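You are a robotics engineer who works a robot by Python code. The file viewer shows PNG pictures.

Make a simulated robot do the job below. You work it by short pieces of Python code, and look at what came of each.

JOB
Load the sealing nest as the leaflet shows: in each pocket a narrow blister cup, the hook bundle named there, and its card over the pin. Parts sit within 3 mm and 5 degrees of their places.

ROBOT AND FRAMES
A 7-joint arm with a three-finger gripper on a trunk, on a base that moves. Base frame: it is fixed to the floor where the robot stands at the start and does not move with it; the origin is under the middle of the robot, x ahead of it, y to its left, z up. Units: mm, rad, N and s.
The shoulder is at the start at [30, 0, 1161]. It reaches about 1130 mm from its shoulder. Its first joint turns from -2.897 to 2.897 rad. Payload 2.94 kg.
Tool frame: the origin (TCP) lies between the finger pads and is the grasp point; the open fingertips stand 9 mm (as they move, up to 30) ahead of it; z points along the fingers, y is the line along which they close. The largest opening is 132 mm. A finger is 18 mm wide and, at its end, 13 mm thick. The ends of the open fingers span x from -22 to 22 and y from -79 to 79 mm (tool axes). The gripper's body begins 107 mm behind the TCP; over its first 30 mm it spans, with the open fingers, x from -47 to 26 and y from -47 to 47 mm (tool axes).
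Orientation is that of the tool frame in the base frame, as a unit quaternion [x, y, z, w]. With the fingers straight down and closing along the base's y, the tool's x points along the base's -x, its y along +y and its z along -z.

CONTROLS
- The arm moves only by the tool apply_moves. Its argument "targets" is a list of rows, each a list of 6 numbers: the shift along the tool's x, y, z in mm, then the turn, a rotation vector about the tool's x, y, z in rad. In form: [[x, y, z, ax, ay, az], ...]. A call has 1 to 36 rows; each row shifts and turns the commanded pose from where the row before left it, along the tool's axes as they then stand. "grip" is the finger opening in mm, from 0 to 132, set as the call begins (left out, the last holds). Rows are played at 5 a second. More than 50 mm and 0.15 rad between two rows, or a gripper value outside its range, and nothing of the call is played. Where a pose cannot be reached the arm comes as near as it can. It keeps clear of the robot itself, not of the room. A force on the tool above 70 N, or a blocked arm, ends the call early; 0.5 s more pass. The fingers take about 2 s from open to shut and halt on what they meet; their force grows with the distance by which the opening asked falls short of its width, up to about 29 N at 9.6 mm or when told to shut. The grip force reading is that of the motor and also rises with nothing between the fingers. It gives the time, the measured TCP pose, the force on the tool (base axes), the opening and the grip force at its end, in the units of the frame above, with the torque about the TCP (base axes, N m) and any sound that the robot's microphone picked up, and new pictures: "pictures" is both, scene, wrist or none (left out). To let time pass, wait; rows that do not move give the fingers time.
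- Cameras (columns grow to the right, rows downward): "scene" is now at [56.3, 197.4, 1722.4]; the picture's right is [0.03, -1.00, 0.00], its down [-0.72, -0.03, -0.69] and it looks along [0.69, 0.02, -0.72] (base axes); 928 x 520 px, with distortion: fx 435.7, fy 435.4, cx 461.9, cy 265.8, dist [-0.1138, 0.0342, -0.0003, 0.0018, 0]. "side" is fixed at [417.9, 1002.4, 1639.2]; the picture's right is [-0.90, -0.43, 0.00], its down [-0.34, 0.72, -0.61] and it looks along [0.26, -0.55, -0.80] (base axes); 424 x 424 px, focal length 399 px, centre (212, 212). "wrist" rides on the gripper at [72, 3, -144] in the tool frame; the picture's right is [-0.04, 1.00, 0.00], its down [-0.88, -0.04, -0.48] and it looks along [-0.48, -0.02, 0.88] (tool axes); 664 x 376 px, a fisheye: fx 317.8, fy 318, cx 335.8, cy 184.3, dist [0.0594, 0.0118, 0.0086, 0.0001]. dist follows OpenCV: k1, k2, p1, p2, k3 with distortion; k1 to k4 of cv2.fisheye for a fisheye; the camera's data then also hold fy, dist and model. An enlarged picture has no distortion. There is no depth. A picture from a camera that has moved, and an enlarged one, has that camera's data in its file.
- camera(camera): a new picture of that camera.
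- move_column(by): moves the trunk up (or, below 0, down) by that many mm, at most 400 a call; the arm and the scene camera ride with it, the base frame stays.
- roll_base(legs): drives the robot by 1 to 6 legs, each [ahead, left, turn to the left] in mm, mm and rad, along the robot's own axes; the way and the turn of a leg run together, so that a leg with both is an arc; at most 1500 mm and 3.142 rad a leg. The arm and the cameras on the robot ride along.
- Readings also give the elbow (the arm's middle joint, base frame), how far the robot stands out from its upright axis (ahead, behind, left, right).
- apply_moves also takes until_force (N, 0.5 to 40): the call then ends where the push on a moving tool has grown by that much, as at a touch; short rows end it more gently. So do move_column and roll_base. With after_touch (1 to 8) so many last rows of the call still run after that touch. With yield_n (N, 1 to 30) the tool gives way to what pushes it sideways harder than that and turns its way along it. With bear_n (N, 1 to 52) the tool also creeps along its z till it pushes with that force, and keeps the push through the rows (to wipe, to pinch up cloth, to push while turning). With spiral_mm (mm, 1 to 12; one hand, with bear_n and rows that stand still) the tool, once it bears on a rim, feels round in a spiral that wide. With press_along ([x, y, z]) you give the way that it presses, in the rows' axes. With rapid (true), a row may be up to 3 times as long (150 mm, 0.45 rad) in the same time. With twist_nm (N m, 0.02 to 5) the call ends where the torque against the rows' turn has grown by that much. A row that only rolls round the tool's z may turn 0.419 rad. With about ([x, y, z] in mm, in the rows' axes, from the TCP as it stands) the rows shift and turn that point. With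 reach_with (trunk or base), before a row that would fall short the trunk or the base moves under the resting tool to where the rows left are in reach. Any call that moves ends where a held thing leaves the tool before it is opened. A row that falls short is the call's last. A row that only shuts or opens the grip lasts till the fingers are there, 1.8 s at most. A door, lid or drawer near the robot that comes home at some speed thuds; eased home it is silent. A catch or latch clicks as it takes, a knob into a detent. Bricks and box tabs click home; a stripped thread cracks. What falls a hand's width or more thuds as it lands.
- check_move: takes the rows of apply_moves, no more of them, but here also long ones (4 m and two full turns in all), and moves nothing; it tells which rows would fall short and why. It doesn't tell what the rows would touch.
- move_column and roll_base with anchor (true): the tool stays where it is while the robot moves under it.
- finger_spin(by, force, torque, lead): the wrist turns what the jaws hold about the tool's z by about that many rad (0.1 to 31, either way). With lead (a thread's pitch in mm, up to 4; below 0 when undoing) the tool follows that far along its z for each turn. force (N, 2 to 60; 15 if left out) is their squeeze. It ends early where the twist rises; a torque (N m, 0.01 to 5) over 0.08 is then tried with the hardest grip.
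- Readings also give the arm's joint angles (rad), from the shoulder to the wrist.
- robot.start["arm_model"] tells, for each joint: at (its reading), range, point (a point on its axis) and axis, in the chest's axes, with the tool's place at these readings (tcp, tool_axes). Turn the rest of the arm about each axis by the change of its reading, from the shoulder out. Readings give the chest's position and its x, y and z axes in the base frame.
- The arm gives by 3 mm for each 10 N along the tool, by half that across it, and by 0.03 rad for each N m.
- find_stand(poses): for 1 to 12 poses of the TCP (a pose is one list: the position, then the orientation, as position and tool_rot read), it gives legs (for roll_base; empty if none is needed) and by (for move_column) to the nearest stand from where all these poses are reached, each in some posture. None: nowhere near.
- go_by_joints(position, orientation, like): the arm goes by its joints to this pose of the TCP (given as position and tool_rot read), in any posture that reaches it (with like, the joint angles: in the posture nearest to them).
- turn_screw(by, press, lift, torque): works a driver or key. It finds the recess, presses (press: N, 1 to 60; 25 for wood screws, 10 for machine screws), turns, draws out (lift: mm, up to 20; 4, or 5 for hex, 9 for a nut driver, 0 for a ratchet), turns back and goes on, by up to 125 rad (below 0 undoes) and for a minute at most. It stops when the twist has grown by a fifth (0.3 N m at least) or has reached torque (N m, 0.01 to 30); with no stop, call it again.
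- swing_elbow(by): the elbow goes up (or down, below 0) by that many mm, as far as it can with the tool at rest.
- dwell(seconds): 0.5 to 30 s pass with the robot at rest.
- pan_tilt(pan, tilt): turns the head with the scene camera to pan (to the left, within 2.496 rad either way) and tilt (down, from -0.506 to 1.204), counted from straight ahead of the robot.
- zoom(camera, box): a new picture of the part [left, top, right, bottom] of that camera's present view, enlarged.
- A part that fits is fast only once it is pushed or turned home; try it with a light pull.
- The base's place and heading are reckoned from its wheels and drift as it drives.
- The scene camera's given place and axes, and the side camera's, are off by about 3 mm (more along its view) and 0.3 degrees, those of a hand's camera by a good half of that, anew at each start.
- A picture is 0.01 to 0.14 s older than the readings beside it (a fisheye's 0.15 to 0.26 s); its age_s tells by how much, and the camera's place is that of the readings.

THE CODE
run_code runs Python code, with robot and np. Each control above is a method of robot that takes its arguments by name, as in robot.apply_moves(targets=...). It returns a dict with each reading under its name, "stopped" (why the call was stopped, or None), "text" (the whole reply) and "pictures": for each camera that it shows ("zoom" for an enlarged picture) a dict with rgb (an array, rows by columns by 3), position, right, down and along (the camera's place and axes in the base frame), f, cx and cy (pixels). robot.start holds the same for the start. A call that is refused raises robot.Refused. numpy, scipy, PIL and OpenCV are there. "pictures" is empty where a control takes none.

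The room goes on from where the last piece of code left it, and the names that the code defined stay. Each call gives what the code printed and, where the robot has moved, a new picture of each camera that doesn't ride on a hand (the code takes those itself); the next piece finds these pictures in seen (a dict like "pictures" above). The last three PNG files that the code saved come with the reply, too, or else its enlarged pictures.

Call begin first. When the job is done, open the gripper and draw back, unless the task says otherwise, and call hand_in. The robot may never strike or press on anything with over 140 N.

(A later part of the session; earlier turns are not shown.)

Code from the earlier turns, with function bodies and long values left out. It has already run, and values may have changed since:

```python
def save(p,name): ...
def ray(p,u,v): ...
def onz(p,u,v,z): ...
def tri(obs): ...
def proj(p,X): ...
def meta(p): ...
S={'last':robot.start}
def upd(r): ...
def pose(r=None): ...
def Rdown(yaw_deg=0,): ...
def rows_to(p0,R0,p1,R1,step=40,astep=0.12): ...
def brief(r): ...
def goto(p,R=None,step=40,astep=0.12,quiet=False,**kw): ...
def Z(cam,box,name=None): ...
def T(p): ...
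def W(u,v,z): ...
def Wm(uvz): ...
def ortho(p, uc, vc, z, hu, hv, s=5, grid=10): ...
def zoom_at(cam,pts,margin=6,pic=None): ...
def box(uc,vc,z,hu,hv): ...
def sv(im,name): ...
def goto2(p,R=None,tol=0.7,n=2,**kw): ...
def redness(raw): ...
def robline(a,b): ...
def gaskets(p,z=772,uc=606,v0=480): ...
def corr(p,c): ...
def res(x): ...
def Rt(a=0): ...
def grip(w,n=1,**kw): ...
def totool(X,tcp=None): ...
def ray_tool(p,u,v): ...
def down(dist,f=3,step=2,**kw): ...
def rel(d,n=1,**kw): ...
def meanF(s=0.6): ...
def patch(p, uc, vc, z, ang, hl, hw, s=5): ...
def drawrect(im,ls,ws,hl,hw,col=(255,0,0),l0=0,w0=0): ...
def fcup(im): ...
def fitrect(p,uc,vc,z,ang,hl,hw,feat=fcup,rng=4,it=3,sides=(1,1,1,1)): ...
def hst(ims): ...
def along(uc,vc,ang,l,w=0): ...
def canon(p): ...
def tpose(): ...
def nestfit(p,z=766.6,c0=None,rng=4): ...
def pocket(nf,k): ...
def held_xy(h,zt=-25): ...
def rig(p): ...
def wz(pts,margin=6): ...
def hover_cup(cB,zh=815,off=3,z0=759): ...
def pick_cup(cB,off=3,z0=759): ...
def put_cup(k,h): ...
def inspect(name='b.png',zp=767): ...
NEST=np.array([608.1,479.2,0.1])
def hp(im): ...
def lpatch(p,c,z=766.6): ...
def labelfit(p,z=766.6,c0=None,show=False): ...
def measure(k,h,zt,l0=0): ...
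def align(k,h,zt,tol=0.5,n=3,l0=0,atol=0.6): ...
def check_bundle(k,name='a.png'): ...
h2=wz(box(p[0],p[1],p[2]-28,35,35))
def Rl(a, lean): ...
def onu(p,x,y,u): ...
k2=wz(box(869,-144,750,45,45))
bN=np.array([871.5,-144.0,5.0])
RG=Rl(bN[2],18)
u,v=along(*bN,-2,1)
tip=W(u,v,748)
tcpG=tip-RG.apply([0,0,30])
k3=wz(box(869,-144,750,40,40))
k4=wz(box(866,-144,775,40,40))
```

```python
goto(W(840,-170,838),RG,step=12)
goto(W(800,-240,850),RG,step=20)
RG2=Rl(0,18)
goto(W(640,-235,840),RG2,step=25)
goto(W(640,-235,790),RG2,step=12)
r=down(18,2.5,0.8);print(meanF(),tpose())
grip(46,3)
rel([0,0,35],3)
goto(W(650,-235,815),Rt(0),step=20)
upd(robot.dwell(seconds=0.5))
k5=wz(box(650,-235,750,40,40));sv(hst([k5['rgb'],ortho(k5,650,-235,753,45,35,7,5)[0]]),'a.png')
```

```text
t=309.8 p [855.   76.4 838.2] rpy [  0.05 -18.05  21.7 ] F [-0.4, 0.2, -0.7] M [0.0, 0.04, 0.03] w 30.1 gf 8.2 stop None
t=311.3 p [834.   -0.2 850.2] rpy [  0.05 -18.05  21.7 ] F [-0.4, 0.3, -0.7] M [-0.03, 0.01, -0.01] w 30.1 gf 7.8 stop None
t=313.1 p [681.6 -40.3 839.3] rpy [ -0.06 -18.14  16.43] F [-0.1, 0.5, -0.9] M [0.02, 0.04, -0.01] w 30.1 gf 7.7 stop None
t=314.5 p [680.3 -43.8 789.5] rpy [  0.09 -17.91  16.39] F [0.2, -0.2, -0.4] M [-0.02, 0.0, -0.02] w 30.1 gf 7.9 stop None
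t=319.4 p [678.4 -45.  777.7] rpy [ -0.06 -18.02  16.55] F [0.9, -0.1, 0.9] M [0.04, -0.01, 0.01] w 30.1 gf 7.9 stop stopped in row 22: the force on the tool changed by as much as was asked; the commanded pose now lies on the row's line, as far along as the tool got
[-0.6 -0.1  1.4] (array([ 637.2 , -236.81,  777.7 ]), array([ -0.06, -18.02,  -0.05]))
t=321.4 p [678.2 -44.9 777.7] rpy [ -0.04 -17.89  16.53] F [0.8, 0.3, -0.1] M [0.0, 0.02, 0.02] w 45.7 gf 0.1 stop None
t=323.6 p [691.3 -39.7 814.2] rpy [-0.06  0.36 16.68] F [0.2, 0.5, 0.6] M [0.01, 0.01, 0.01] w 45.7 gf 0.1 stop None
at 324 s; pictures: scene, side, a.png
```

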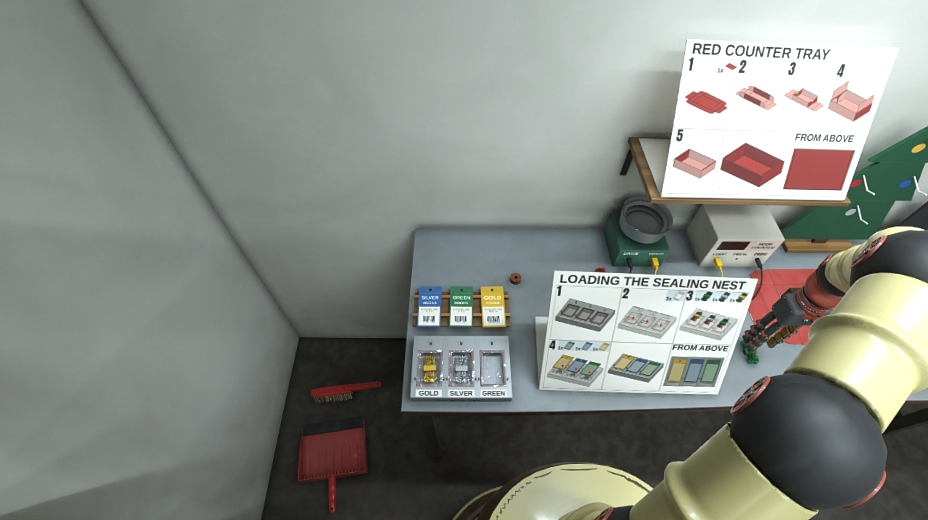

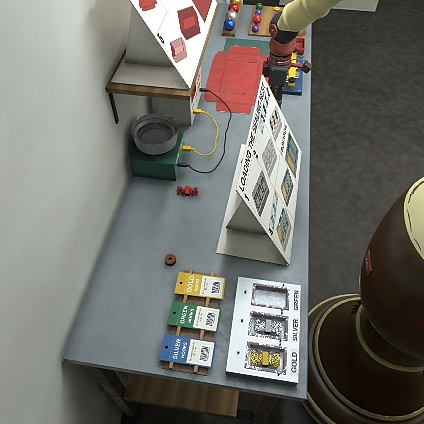

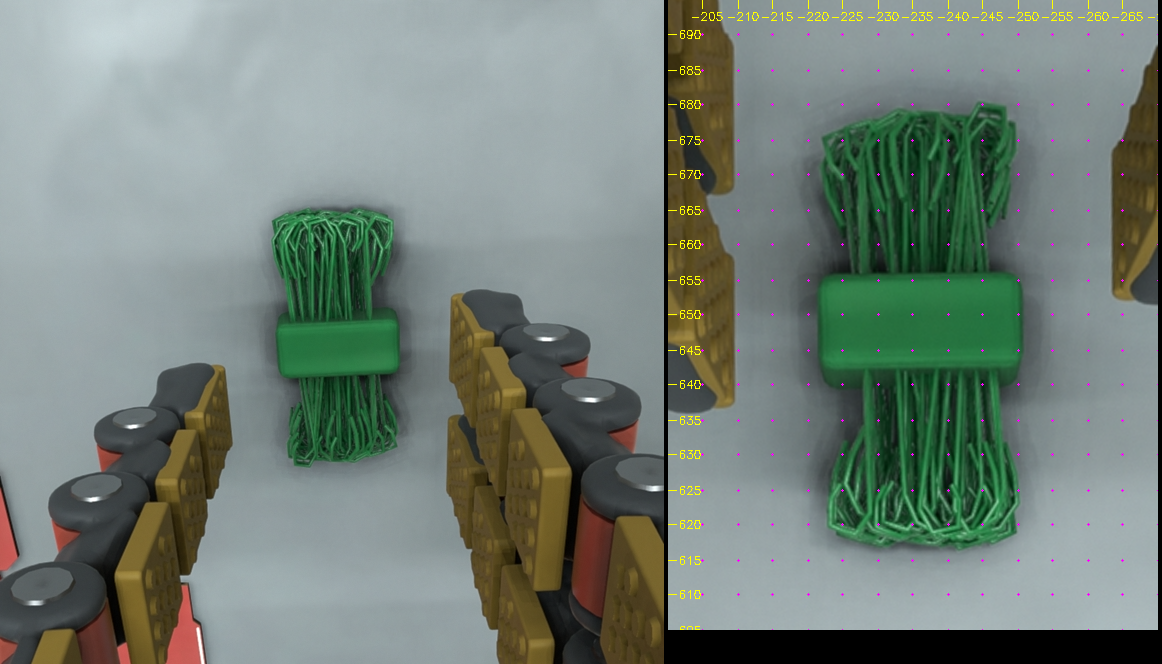

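```python
bN=np.array([649.0,-236.0,0.2])
u,v=along(*bN,0,1)
goto2(W(u,v,779),Rt(bN[2]),step=6,until_force=4,n=1,tol=1.2)
upd(robot.dwell(seconds=0.5))
p=T(pose()[0]);print(tpose())
h0=wz(box(p[0],p[1],p[2]-28,35,35))
im0,ls,ws=patch(canon(h0),0,0,-24.8,0,40,28,8)
im1,ls,ws=patch(canon(h2),0,0,-24.8,0,40,28,8)
sv(hst([drawrect(im0,ls,ws,6,14,w0=-1),drawrect(im1,ls,ws,6,14,w0=-1)]),'a.png')
```

```text
t=326.6 p [688.6 -39.8 779.3] rpy [ 0.21 -0.15 17.13] F [0.6, 0.8, -0.2] M [0.0, 0.01, -0.01] w 45.7 gf 0.1 stop None
(array([ 648.63, -234.89,  779.6 ]), array([ 0.1 , -0.13,  0.54]))
at 327 s; pictures: scene, side, a.png
```

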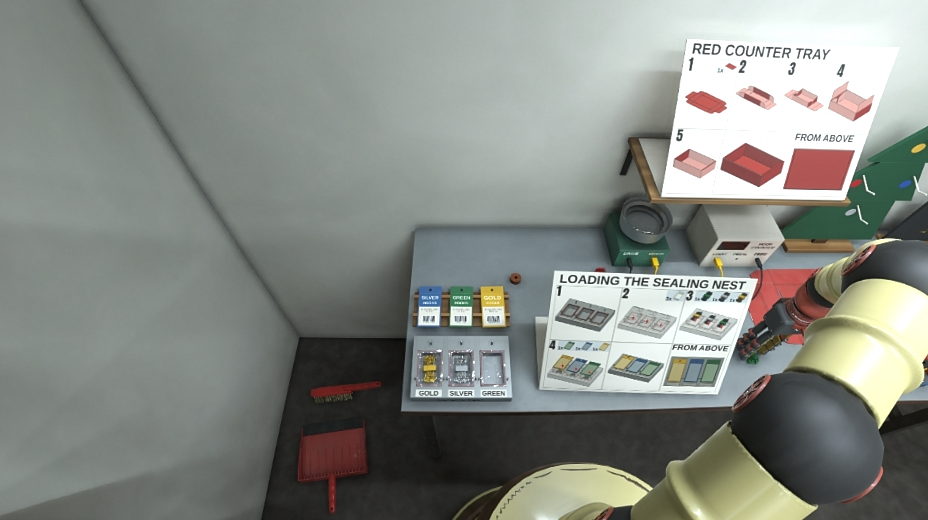

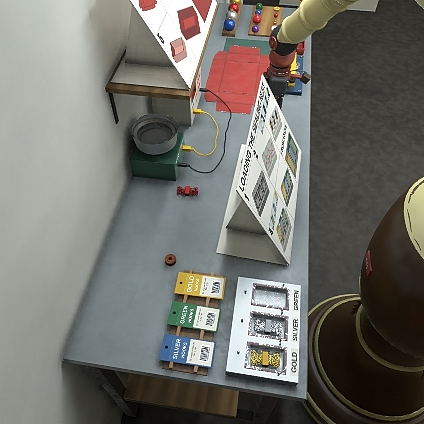

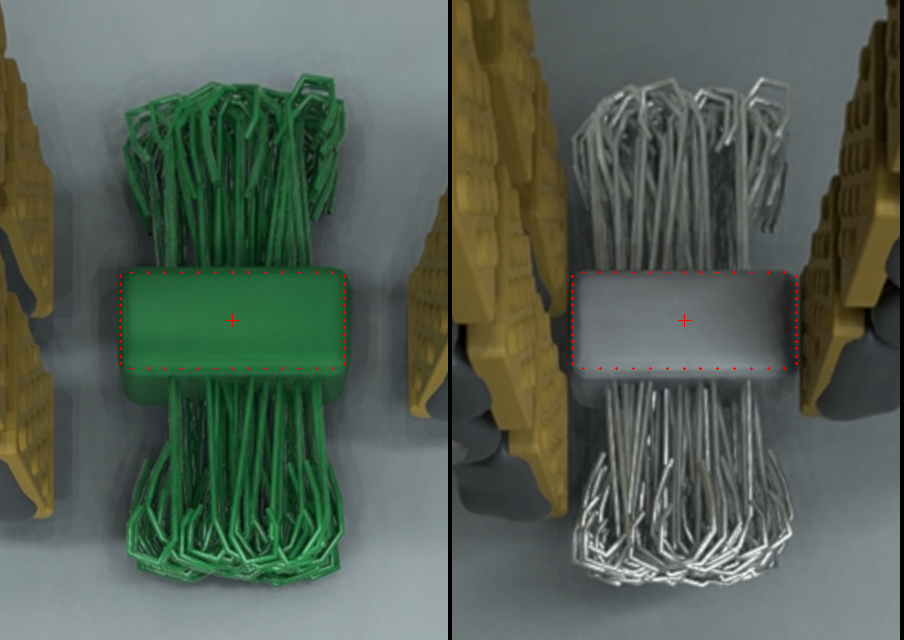

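```python
grip(34,2);grip(28,4)
rel([0,0,30],3);brief(S['last'])
assert S['last']['grip_force']>3
goto(W(600,-250,1100),Rt(0),step=25)
goto(W(580,430,1100),Rt(0),step=30)
goto(W(608,418,870),Rt(0),step=25)
HB=np.array([0.9,-1.1,0.])
goto(W(607.5-HB[0],406.7-HB[1],812),Rt(0),step=15)
z,e=align(-1,HB,-25,tol=1.0,n=1)
p=T(pose()[0]);h3=wz(box(p[0],p[1],p[2]-28,35,35))
im0,ls,ws=patch(canon(h3),0,0,-24.8,0,40,28,8)
sv(hst([z['rgb'],drawrect(im0,ls,ws,6,14,w0=-1),drawrect(im1,ls,ws,6,14,w0=-1)]),'a.png')
```

```text
t=328.0 p [688.6 -39.8 779.5] rpy [ 0.21 -0.15 17.13] F [-0.6, 1.0, 0.1] M [0.0, 0.0, 0.0] w 33.4 gf 0.2 stop None
t=329.4 p [689.  -41.3 778.5] rpy [-0.23  0.03 17.14] F [-0.2, 0.0, 0.0] M [-0.01, -0.03, 0.0] w 30.2 gf 4.0 stop None
t=330.6 p [689.6 -40.6 809.9] rpy [-0.23  0.03 17.14] F [0.1, -0.3, -0.4] M [0.0, 0.02, 0.03] w 30.2 gf 4.2 stop None
t=333.4 p [ 645.6  -68.6 1099.5] rpy [ 0.23 -0.03 16.55] F [-0.5, -0.2, -0.3] M [-0.02, 0.01, -0.02] w 30.2 gf 4.4 stop None
t=339.2 p [ 435.7  579.9 1099.7] rpy [ 0.    0.   16.55] F [0.2, -0.1, 0.2] M [-0.01, -0.03, 0.0] w 30.2 gf 4.2 stop None
t=341.7 p [464.  573.3 870.8] rpy [-0.1   0.13 16.68] F [-0.1, 0.1, 0.2] M [0.02, -0.05, 0.0] w 30.2 gf 4.5 stop None
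t=343.6 p [464.9 565.  810. ] rpy [ 0.    0.   16.55] F [-0.1, 0.0, -0.5] M [-0.02, -0.01, -0.01] w 30.2 gf 3.9 stop None
nest [608.25 479.33   0.08  10.     0.1 ] err [0.48 0.01] ang 0.13 [606.98 408.42 810.2 ] [ 0.    0.   -0.05]
at 344 s; pictures: scene, side, a.png
```

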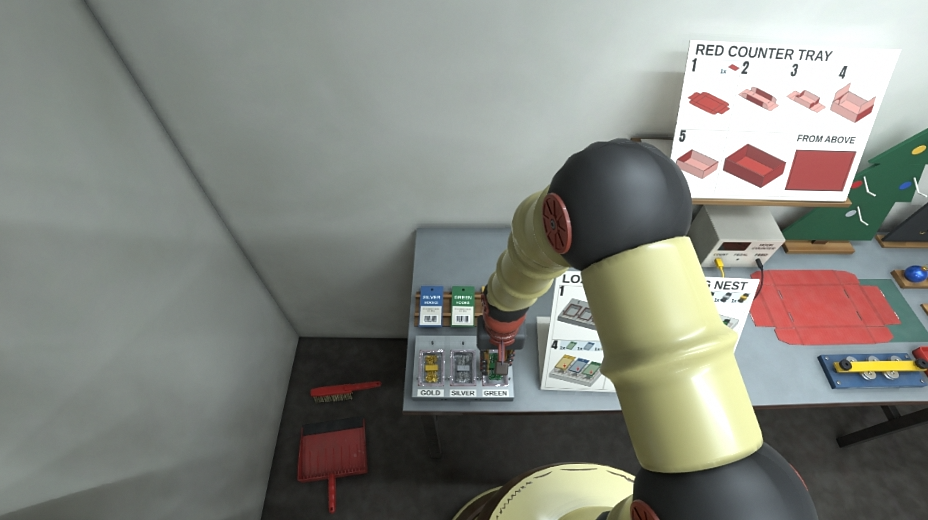

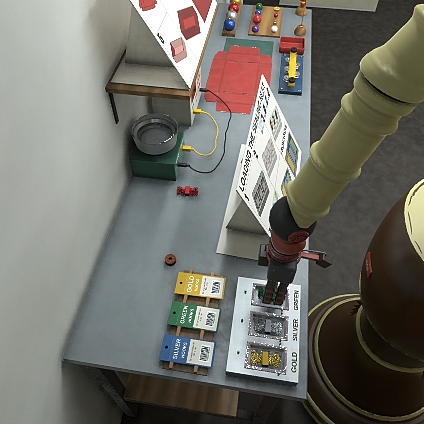

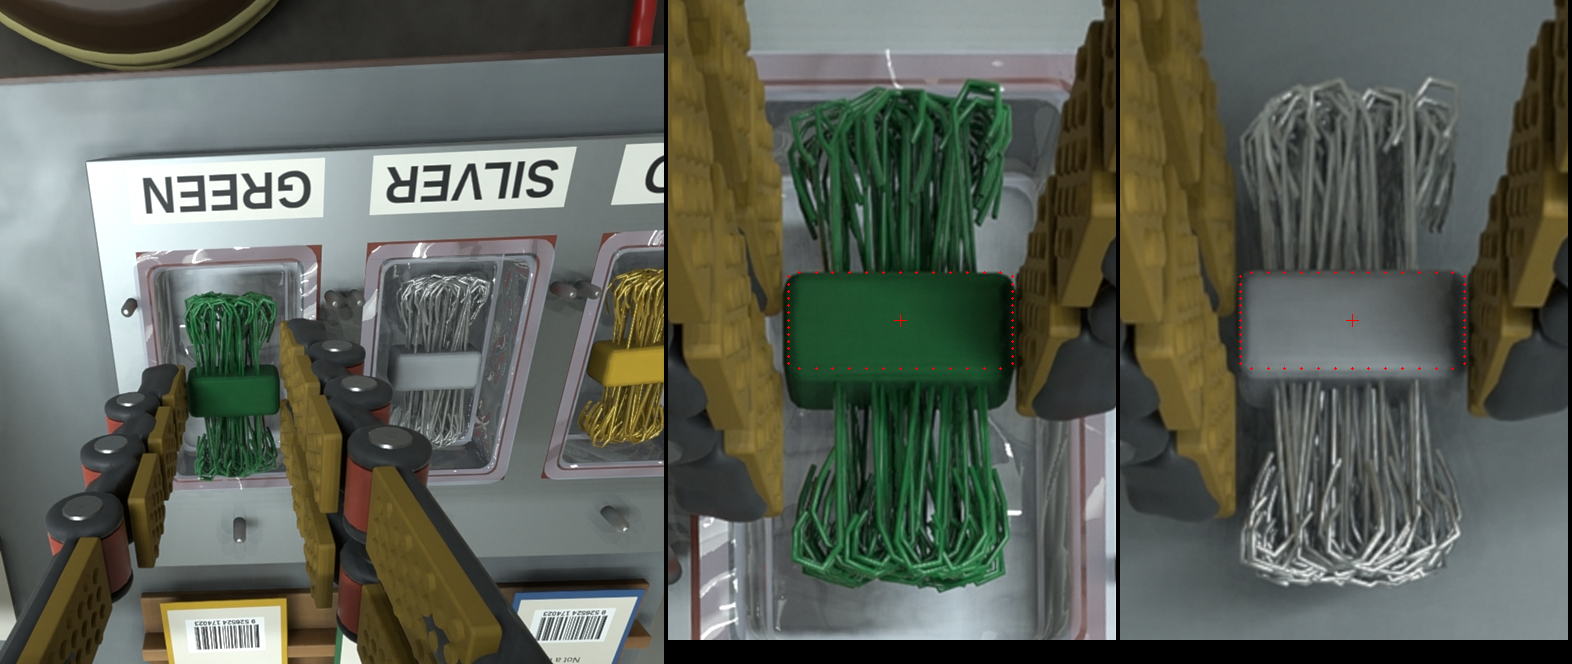

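```python
HB=np.array([0.8,-1.0,0.])
r=down(15,2.5,1.0);print(meanF())
rel([0,0,1.0])
z,e=align(-1,HB,-25);save(z,'b.png')
assert np.abs(e).max()<0.9
grip(37,4)
rel([0,0,40],3)
zb3=check_bundle(-1)
```

```text
t=347.3 p [466.2 564.1 799.3] rpy [ 0.    0.   16.55] F [-0.3, -0.2, -0.2] M [0.03, -0.02, 0.02] w 30.2 gf 5.0 stop stopped in row 14: the force on the tool changed by as much as was asked; the commanded pose now lies on the row's line, as far along as the tool got
[ 0.6 -0.6 -0.1]
nest [608.3  479.33  -0.03  10.    -0.25] err [ 1.45 -0.32] ang 0.13 [606.02 408.7  799.2 ] [-0.11  0.02 -0.16]
nest [607.24 478.35   0.1   10.     0.52] err [ 0.75 -0.11] ang 0.14 [605.77 407.52 801.  ] [-0.13 -0.1  -0.05]
nest [607.05 479.66   0.09  10.     0.3 ] err [-0.2   0.07] ang 0.14 [606.62 408.63 800.7 ] [-0.1   0.13 -0.05]
t=352.5 p [466.2 564.5 800.1] rpy [-0.21  0.15 16.55] F [0.3, 0.2, 0.8] M [0.0, 0.02, 0.02] w 36.9 gf 0.2 stop None
t=354.8 p [514.5 586.8 849.6] rpy [ 0.26  0.19 16.44] F [-0.9, 0.0, -0.1] M [-0.02, 0.0, -0.05] w 70.1 gf 0.0 stop None
[608.07 479.01   0.28  10.    -0.13]
at 355 s; pictures: scene, side, b.png, a.png
```

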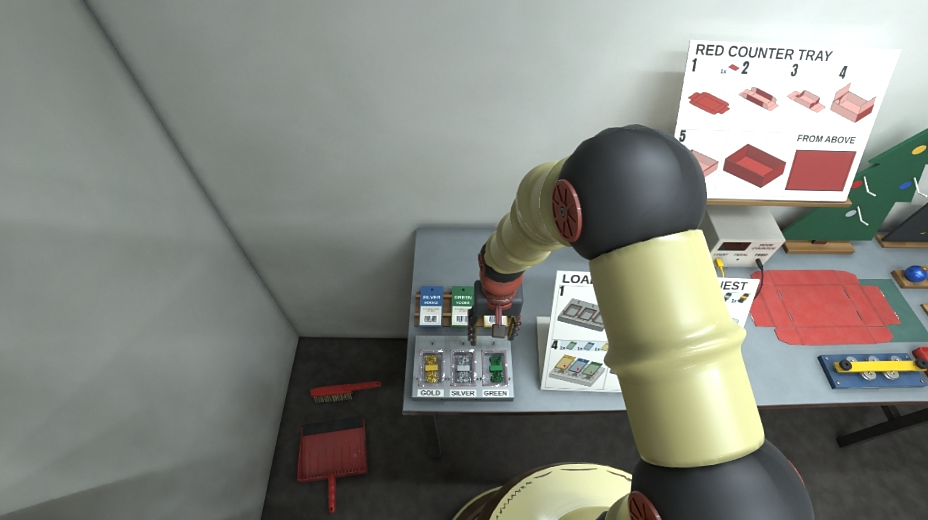

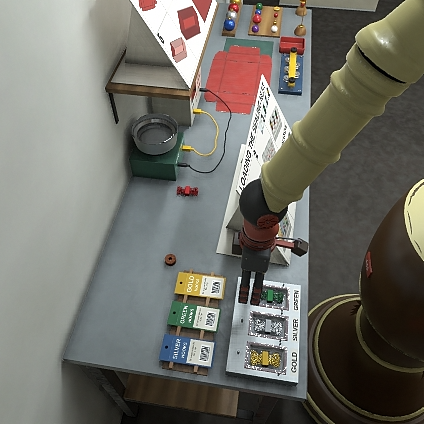

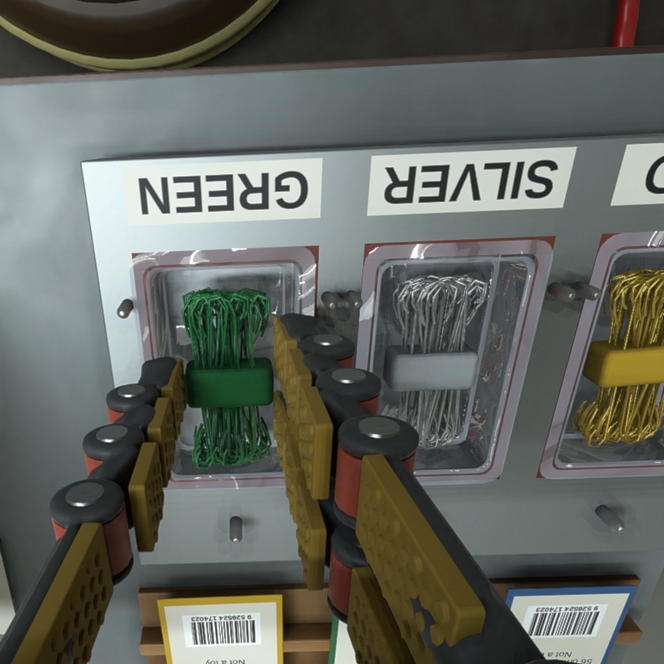

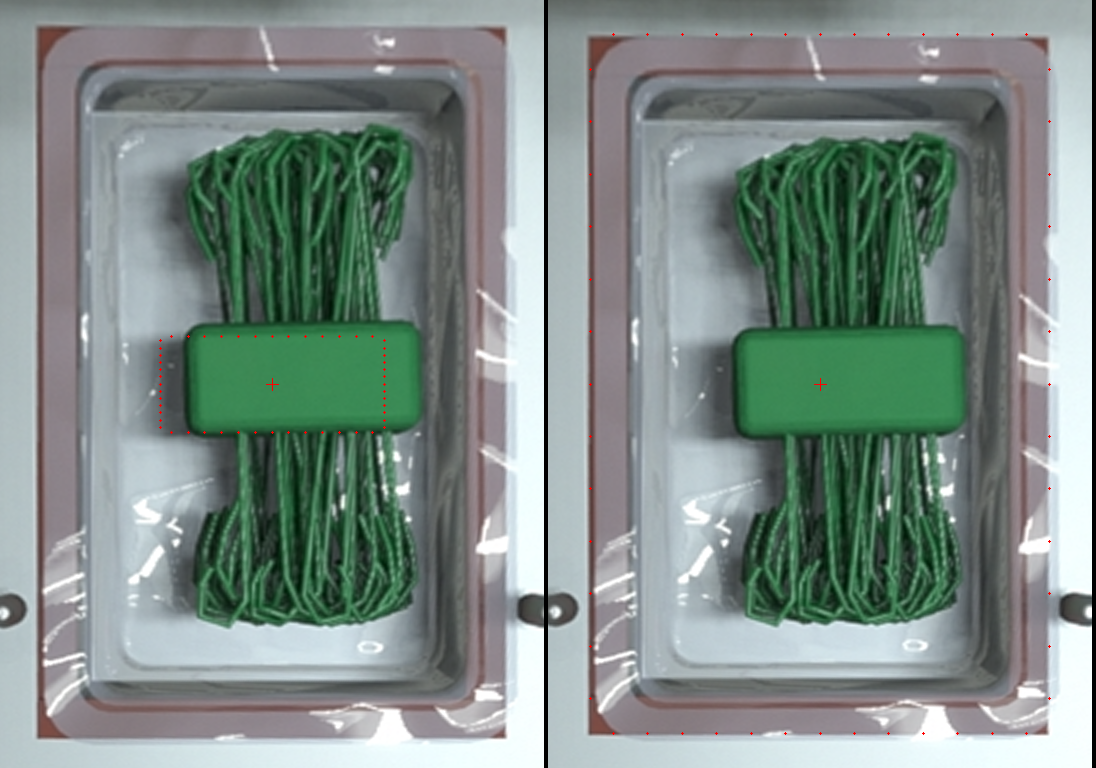

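```python
def nudge(k,l,w,dl,dw,da,press=1.3):
    hb=np.array([0.5-l,-1.0-w,0.])
    grip(4,3)
    goto(W(607.8-hb[0],479.2+72*k-hb[1],812),Rt(0),step=15)
    goto(W(607.8-hb[0],479.2+72*k-hb[1],803),Rt(0),step=5,until_force=3)
    z,e=align(k,hb,-25,tol=0.8,n=2)
    r=down(16,2.5,0.8);print(meanF(),tpose())
    rel([0,0,-press]);print(meanF())
    p=T(pose()[0]);z0=wz(box(p[0],p[1],p[2]-28,45,35))
    return z0
n0=nudge(-1,0.7,-3.9,0,3.5,0);save(n0,'a.png')
```

```text
t=357.0 p [512.8 586.1 851.3] rpy [ 0.13  0.1  16.44] F [0.5, -0.1, 0.5] M [-0.01, 0.01, 0.06] w 3.8 gf 0.1 stop None
t=358.4 p [468.9 561.5 810.2] rpy [ 0.13  0.1  16.44] F [-0.4, -0.3, 0.0] M [-0.02, 0.02, -0.02] w 3.8 gf 0.1 stop None
t=359.2 p [467.8 560.4 803. ] rpy [ 0.13  0.1  16.44] F [0.6, 0.0, 0.4] M [0.0, -0.04, -0.01] w 3.8 gf 0.0 stop None
nest [608.78 478.14  -0.02  10.     0.43] err [ 0.62 -0.12] ang 0.15 [608.37 403.3  803.2 ] [ 0.13  0.1  -0.16]
t=363.3 p [465.2 561.3 793.1] rpy [ 0.13  0.1  16.44] F [-0.6, -0.4, 0.0] M [0.01, 0.0, 0.0] w 3.8 gf 0.1 stop stopped in row 15: the force on the tool changed by as much as was asked; the commanded pose now lies on the row's line, as far along as the tool got
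[ 0.3  1.3 -0.6] (array([606.17, 405.  , 793.2 ]), array([ 0.13,  0.1 , -0.16]))
[-0.4  0.1  4.3]
at 365 s; pictures: scene, side, a.png
```

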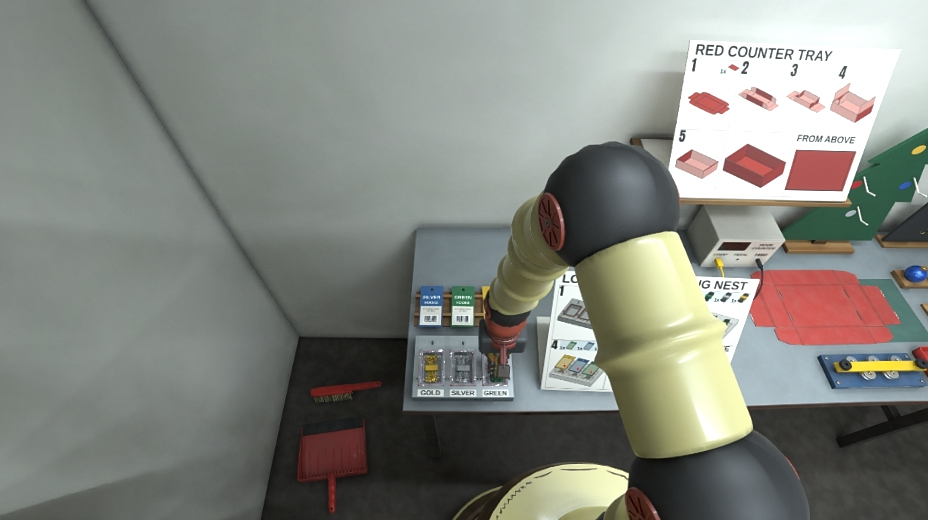

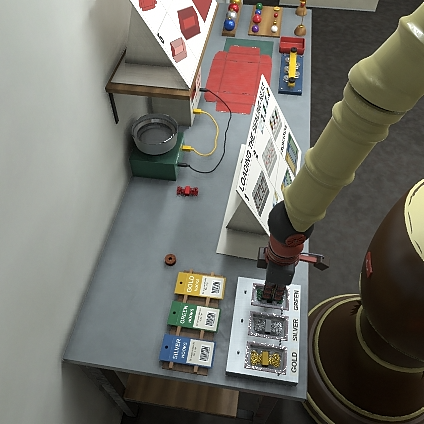

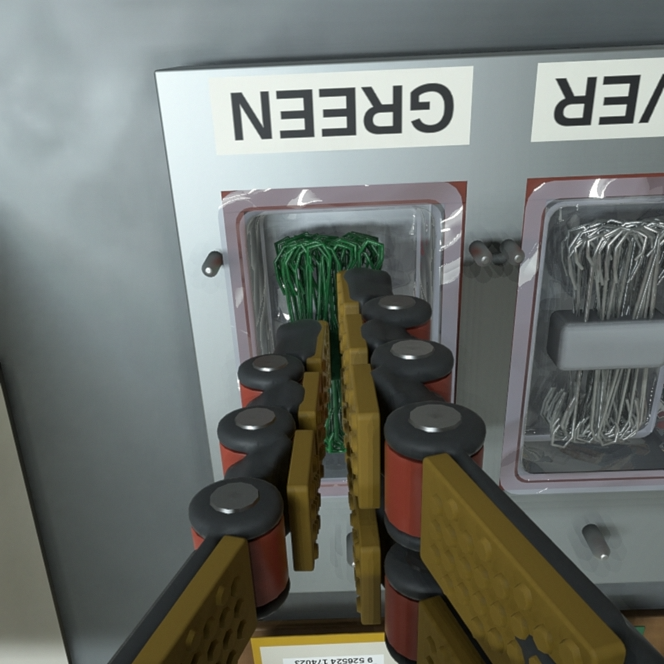

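```python
def bview(k):
    z=wz(box(NEST[0]-8,NEST[1]+72*k*0.6,770,55,70));nf=labelfit(z);pc=pocket(nf,k)
    im,ls,ws=patch(z,pc[0],pc[1],762.5,nf[2],48,34,6)
    print('tool rel',held_xy([0,-1,0],-30)[:2]-pc)
    return drawrect(im,ls,ws,30,14.5)
ims=[bview(-1)]
for i in range(2):
    rel([0,1.8,0],3);print(meanF(),tpose());ims.append(bview(-1))
sv(hst(ims),'a.png')
```

```text
tool rel [-0.28 -3.56]
[0.2 1.1 3.4] (array([607.61, 406.35, 793.6 ]), array([ 0.1 , -0.13, -0.05]))
tool rel [ 0.14 -1.71]
[ 0.7 -1.1  1.9] (array([608.41, 407.26, 792.8 ]), array([ 0.  ,  0.  , -0.05]))
tool rel [-0.24 -0.82]
at 368 s; pictures: scene, side, a.png
```

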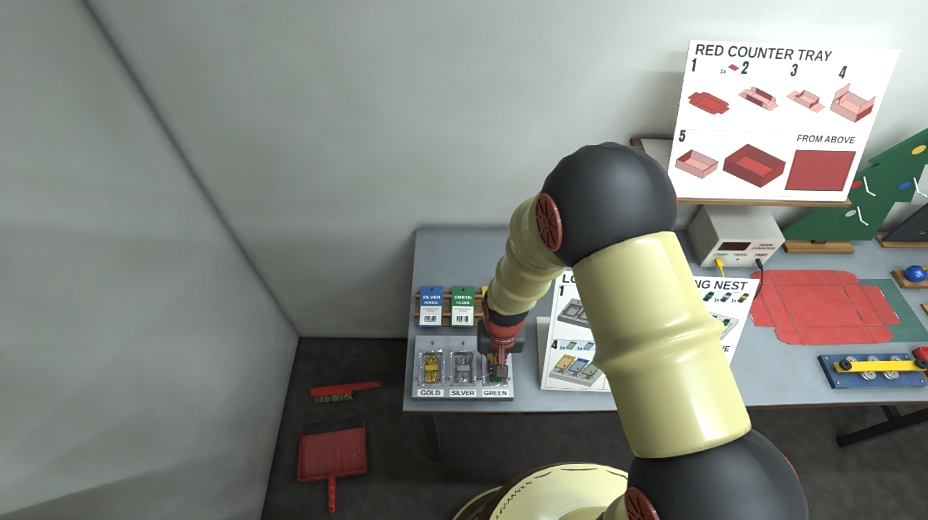

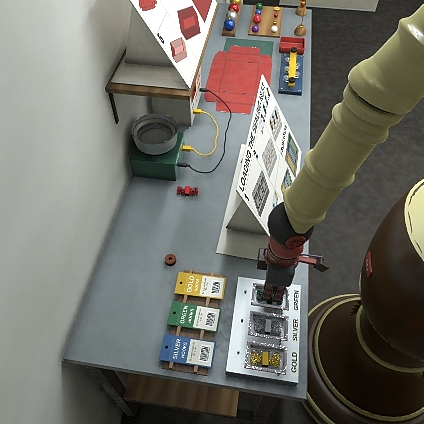

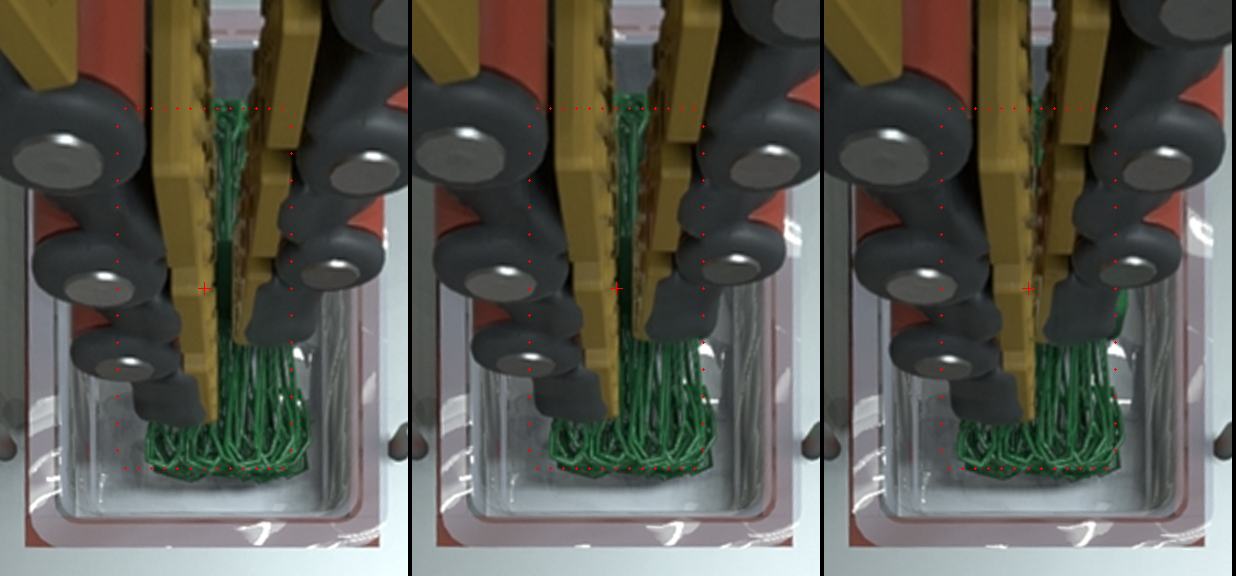

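```python
ims=[]
rel([0,0,-0.5])
for i in range(2):
    rel([0,1.2,0],3);print(meanF(),tpose());ims.append(bview(-1))
sv(hst(ims),'b.png')
```

```text
[ 1.  -1.6  5.6] (array([608.45, 408.81, 793.  ]), array([ 0.  ,  0.  , -0.05]))
tool rel [0.14 0.64]
[ 0.6 -1.8  5. ] (array([608.06, 410.29, 791.6 ]), array([ 0.  ,  0.  , -0.05]))
tool rel [0.21 2.27]
at 371 s; pictures: scene, side, b.png
```

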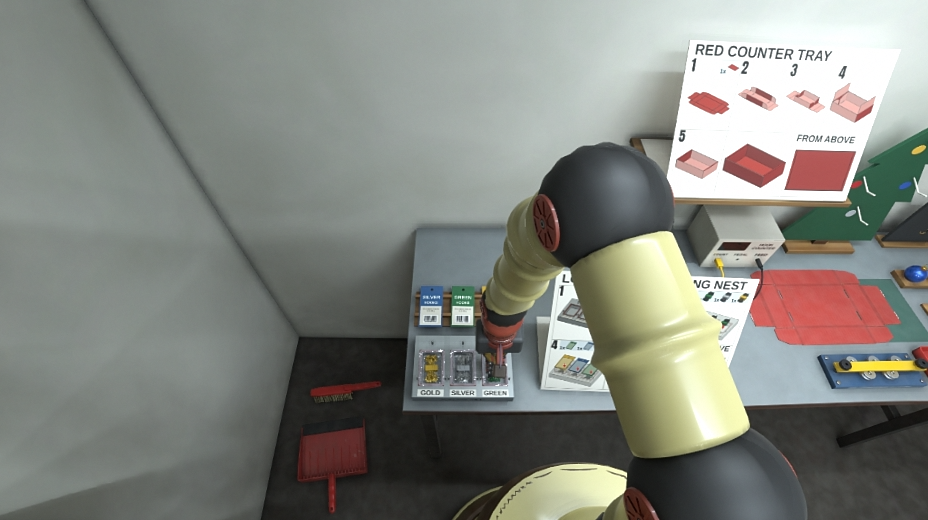

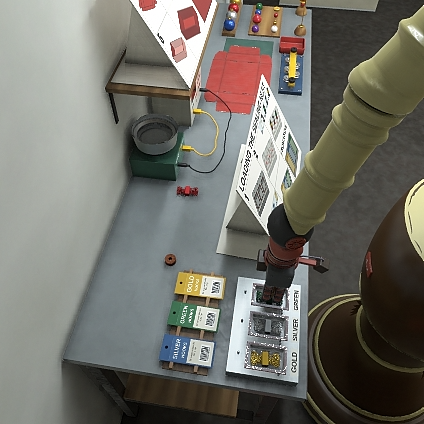

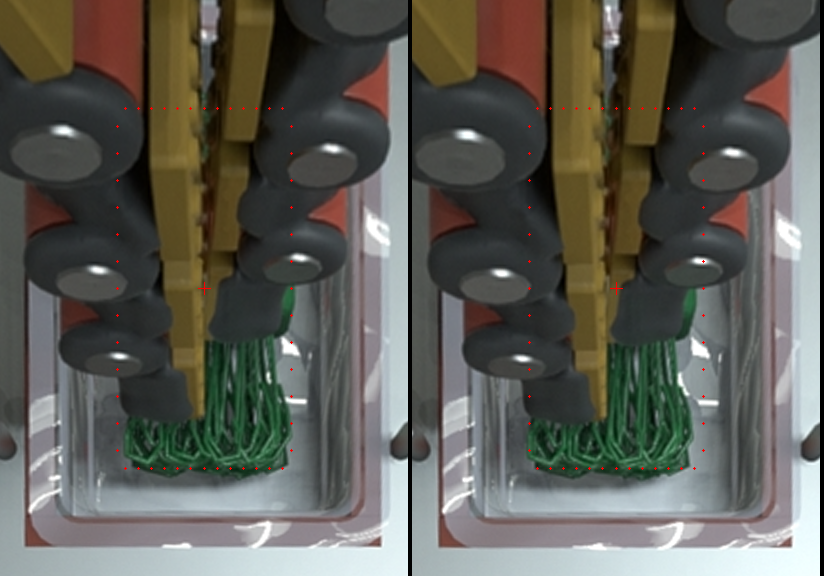

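```python
rel([0,-1.5,0],3);print(meanF(),tpose());sv(bview(-1),'b.png')
rel([0,0,6],4);rel([0,0,35],2)
zb3=check_bundle(-1)
```

```text
[-0.4  1.5  2.2] (array([608.17, 408.58, 794.4 ]), array([ 0.21, -0.15, -0.05]))
tool rel [-0.16  1.19]
t=376.2 p [513.  587.5 850.2] rpy [-0.21  0.15 16.55] F [0.2, 0.0, 0.1] M [0.0, 0.0, 0.01] w 70.5 gf 0.6 stop None
[608.11 479.52   0.13  10.     0.48]
at 377 s; pictures: scene, side, b.png, a.png
```

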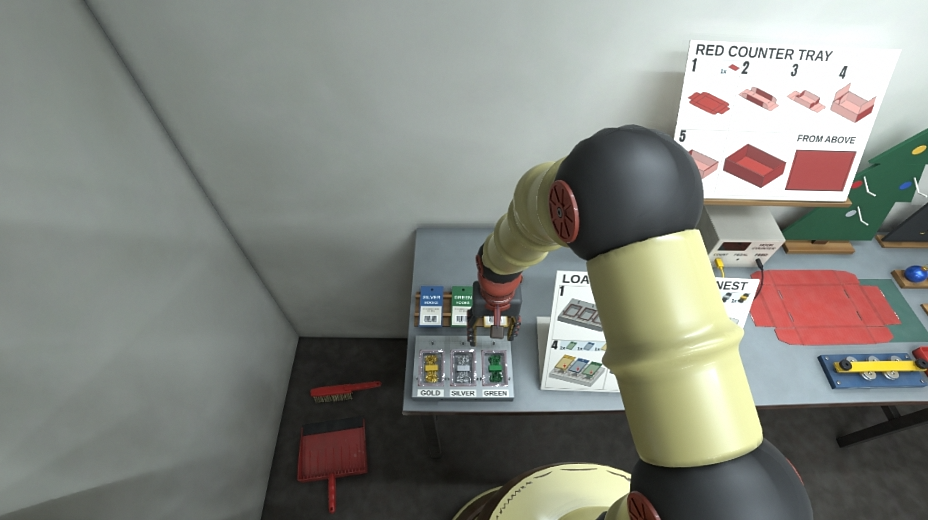

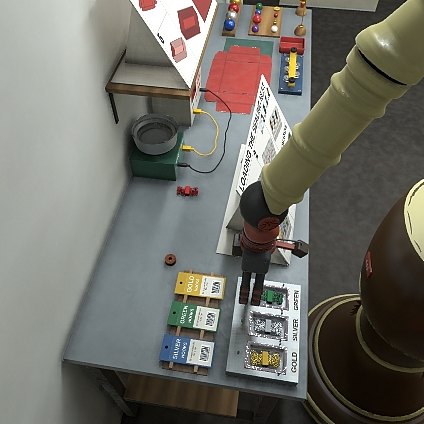

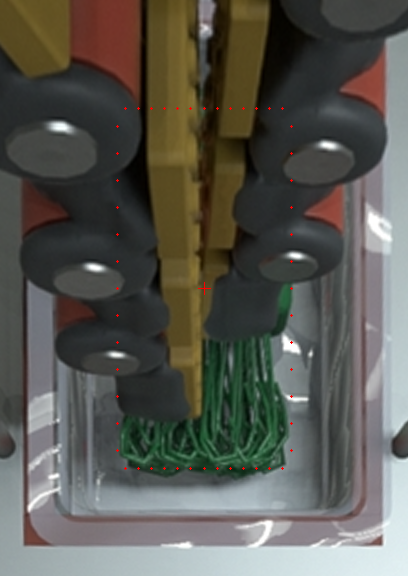

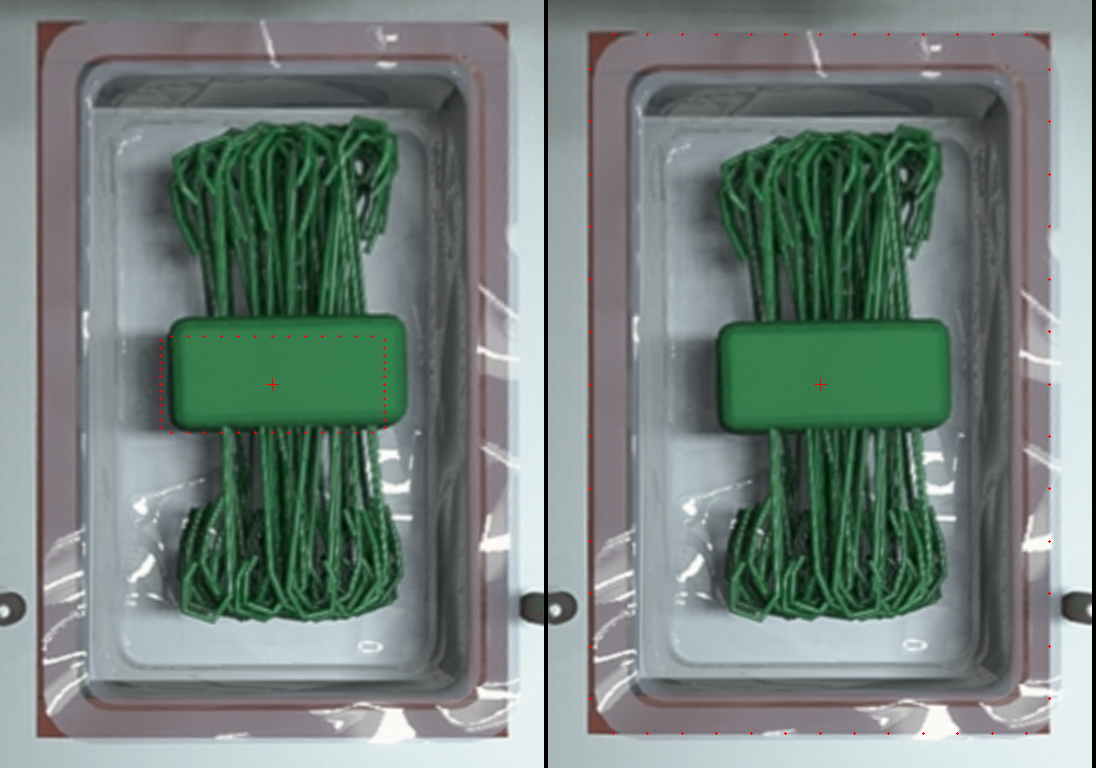

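```python
def press_on(k,l,w,yaw=0,press=1.0):
    hb=np.array([0.5-l,-1.0-w,-yaw])
    grip(0,4)
    goto(W(607.8-hb[0],479.2+72*k-hb[1],812),Rt(yaw),step=15)
    goto(W(607.8-hb[0],479.2+72*k-hb[1],802),Rt(yaw),step=5,until_force=3)
    z,e=align(k,hb,-25,tol=0.8,n=2)
    r=down(16,2.5,0.8);print(meanF(),tpose())
    rel([0,0,-press]);print(meanF())
press_on(-1,1.4,-1.9)
ims=[bview(-1)]
rel([-1.2,1.6,0],4);print(meanF(),tpose());ims.append(bview(-1))
sv(hst(ims),'a.png')
```

```text
t=378.8 p [513. 588. 850.] rpy [-0.11  0.02 16.44] F [-0.3, 0.1, -0.5] M [0.03, -0.01, -0.03] w 0.0 gf 22.8 stop None
t=380.3 p [469.1 561.9 811.4] rpy [-0.15 -0.21 16.91] F [-0.4, -0.7, -1.3] M [-0.02, -0.01, 0.0] w 0.0 gf 23.0 stop None
t=381.1 p [465.7 563.9 802.1] rpy [-0.19  0.26 16.44] F [-0.3, 0.6, -0.1] M [-0.04, -0.01, 0.01] w 0.0 gf 22.9 stop None
nest [607.68 479.05   0.01  10.     0.53] err [ 1.65 -1.01] ang 0.17 [607.05 407.25 802.5 ] [-0.19  0.26 -0.16]
nest [607.93 478.27   0.11  10.     0.68] err [-0.43  0.09] ang 0.16 [609.51 405.36 803.1 ] [-0.19  0.26 -0.05]
t=385.9 p [468.2 562.7 793.1] rpy [-0.21  0.15 16.55] F [-1.2, -0.2, 0.6] M [0.05, -0.04, 0.05] w 0.0 gf 22.9 stop stopped in row 14: the force on the tool changed by as much as was asked; the commanded pose now lies on the row's line, as far along as the tool got
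[ 0.7 -0.1  1.2] (array([609.44, 405.49, 793.1 ]), array([-0.21,  0.15, -0.05]))
[-0.1  0.   1.3]
tool rel [ 1.6  -2.26]
[ 0.7 -0.6  1.8] (array([608.61, 406.89, 792.5 ]), array([-0.21,  0.15, -0.05]))
tool rel [ 0.43 -0.79]
at 389 s; pictures: scene, side, a.png
```

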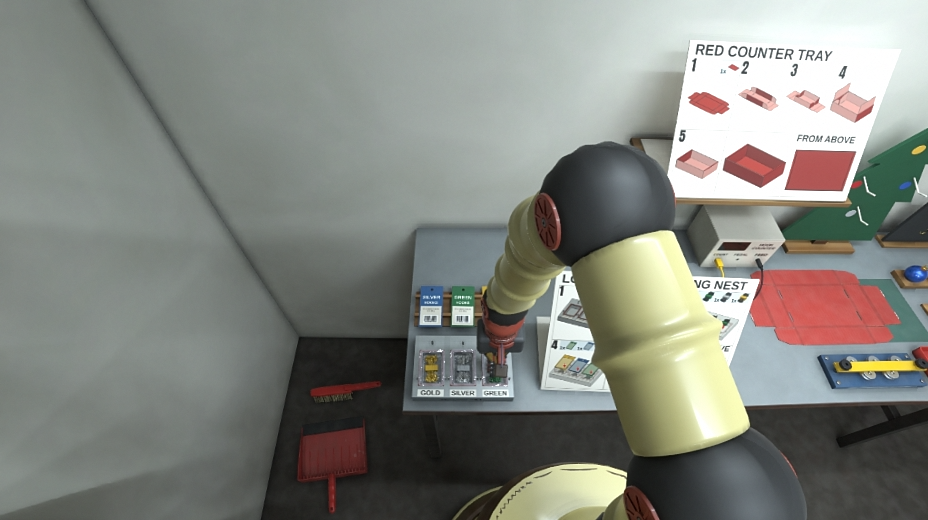

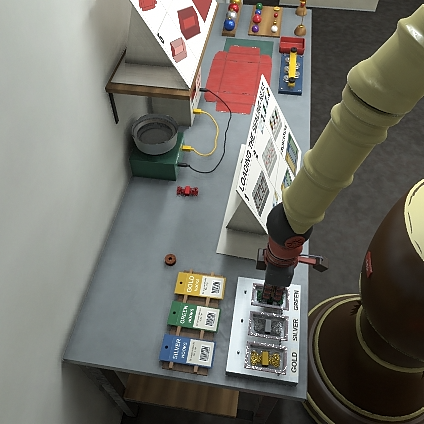

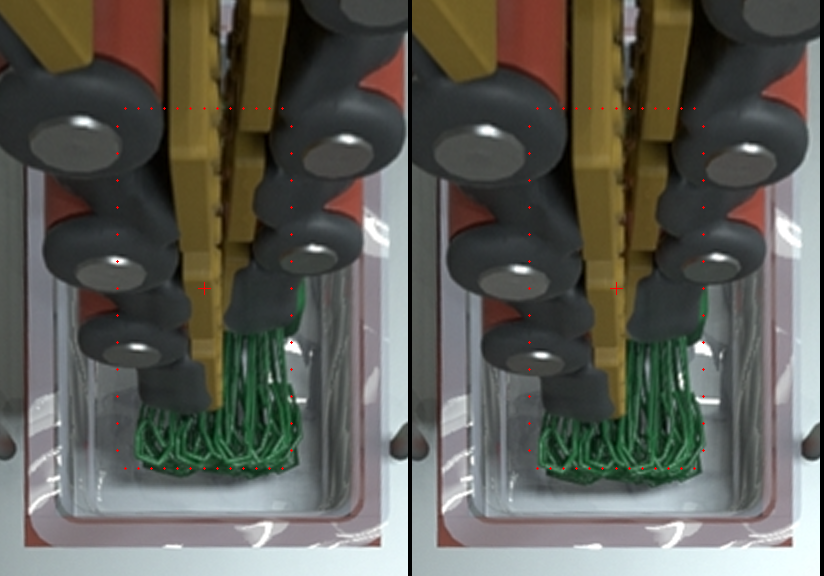

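```python
rel([0,0.7,0],3);print(meanF(),tpose());ims=[bview(-1)]
rel([0,0,2],8);print(meanF());ims.append(bview(-1))
rel([0,0,6],4);rel([0,0,35],2)
sv(hst(ims),'b.png')
zb3=check_bundle(-1)
```

```text
[ 0.1 -1.4  4.3] (array([607.71, 407.36, 792.3 ]), array([-0.21,  0.15, -0.05]))
tool rel [ 0.54 -0.17]
[-0.1 -0.4  0.5]
tool rel [ 0.34 -0.51]
t=396.1 p [512.1 586.  851.7] rpy [ 0.08 -0.24 16.79] F [-0.3, -0.1, -0.1] M [-0.01, -0.02, -0.01] w 70.1 gf 0.0 stop None
[607.62 479.29   0.24  10.     0.47]
at 397 s; pictures: scene, side, b.png, a.png
```

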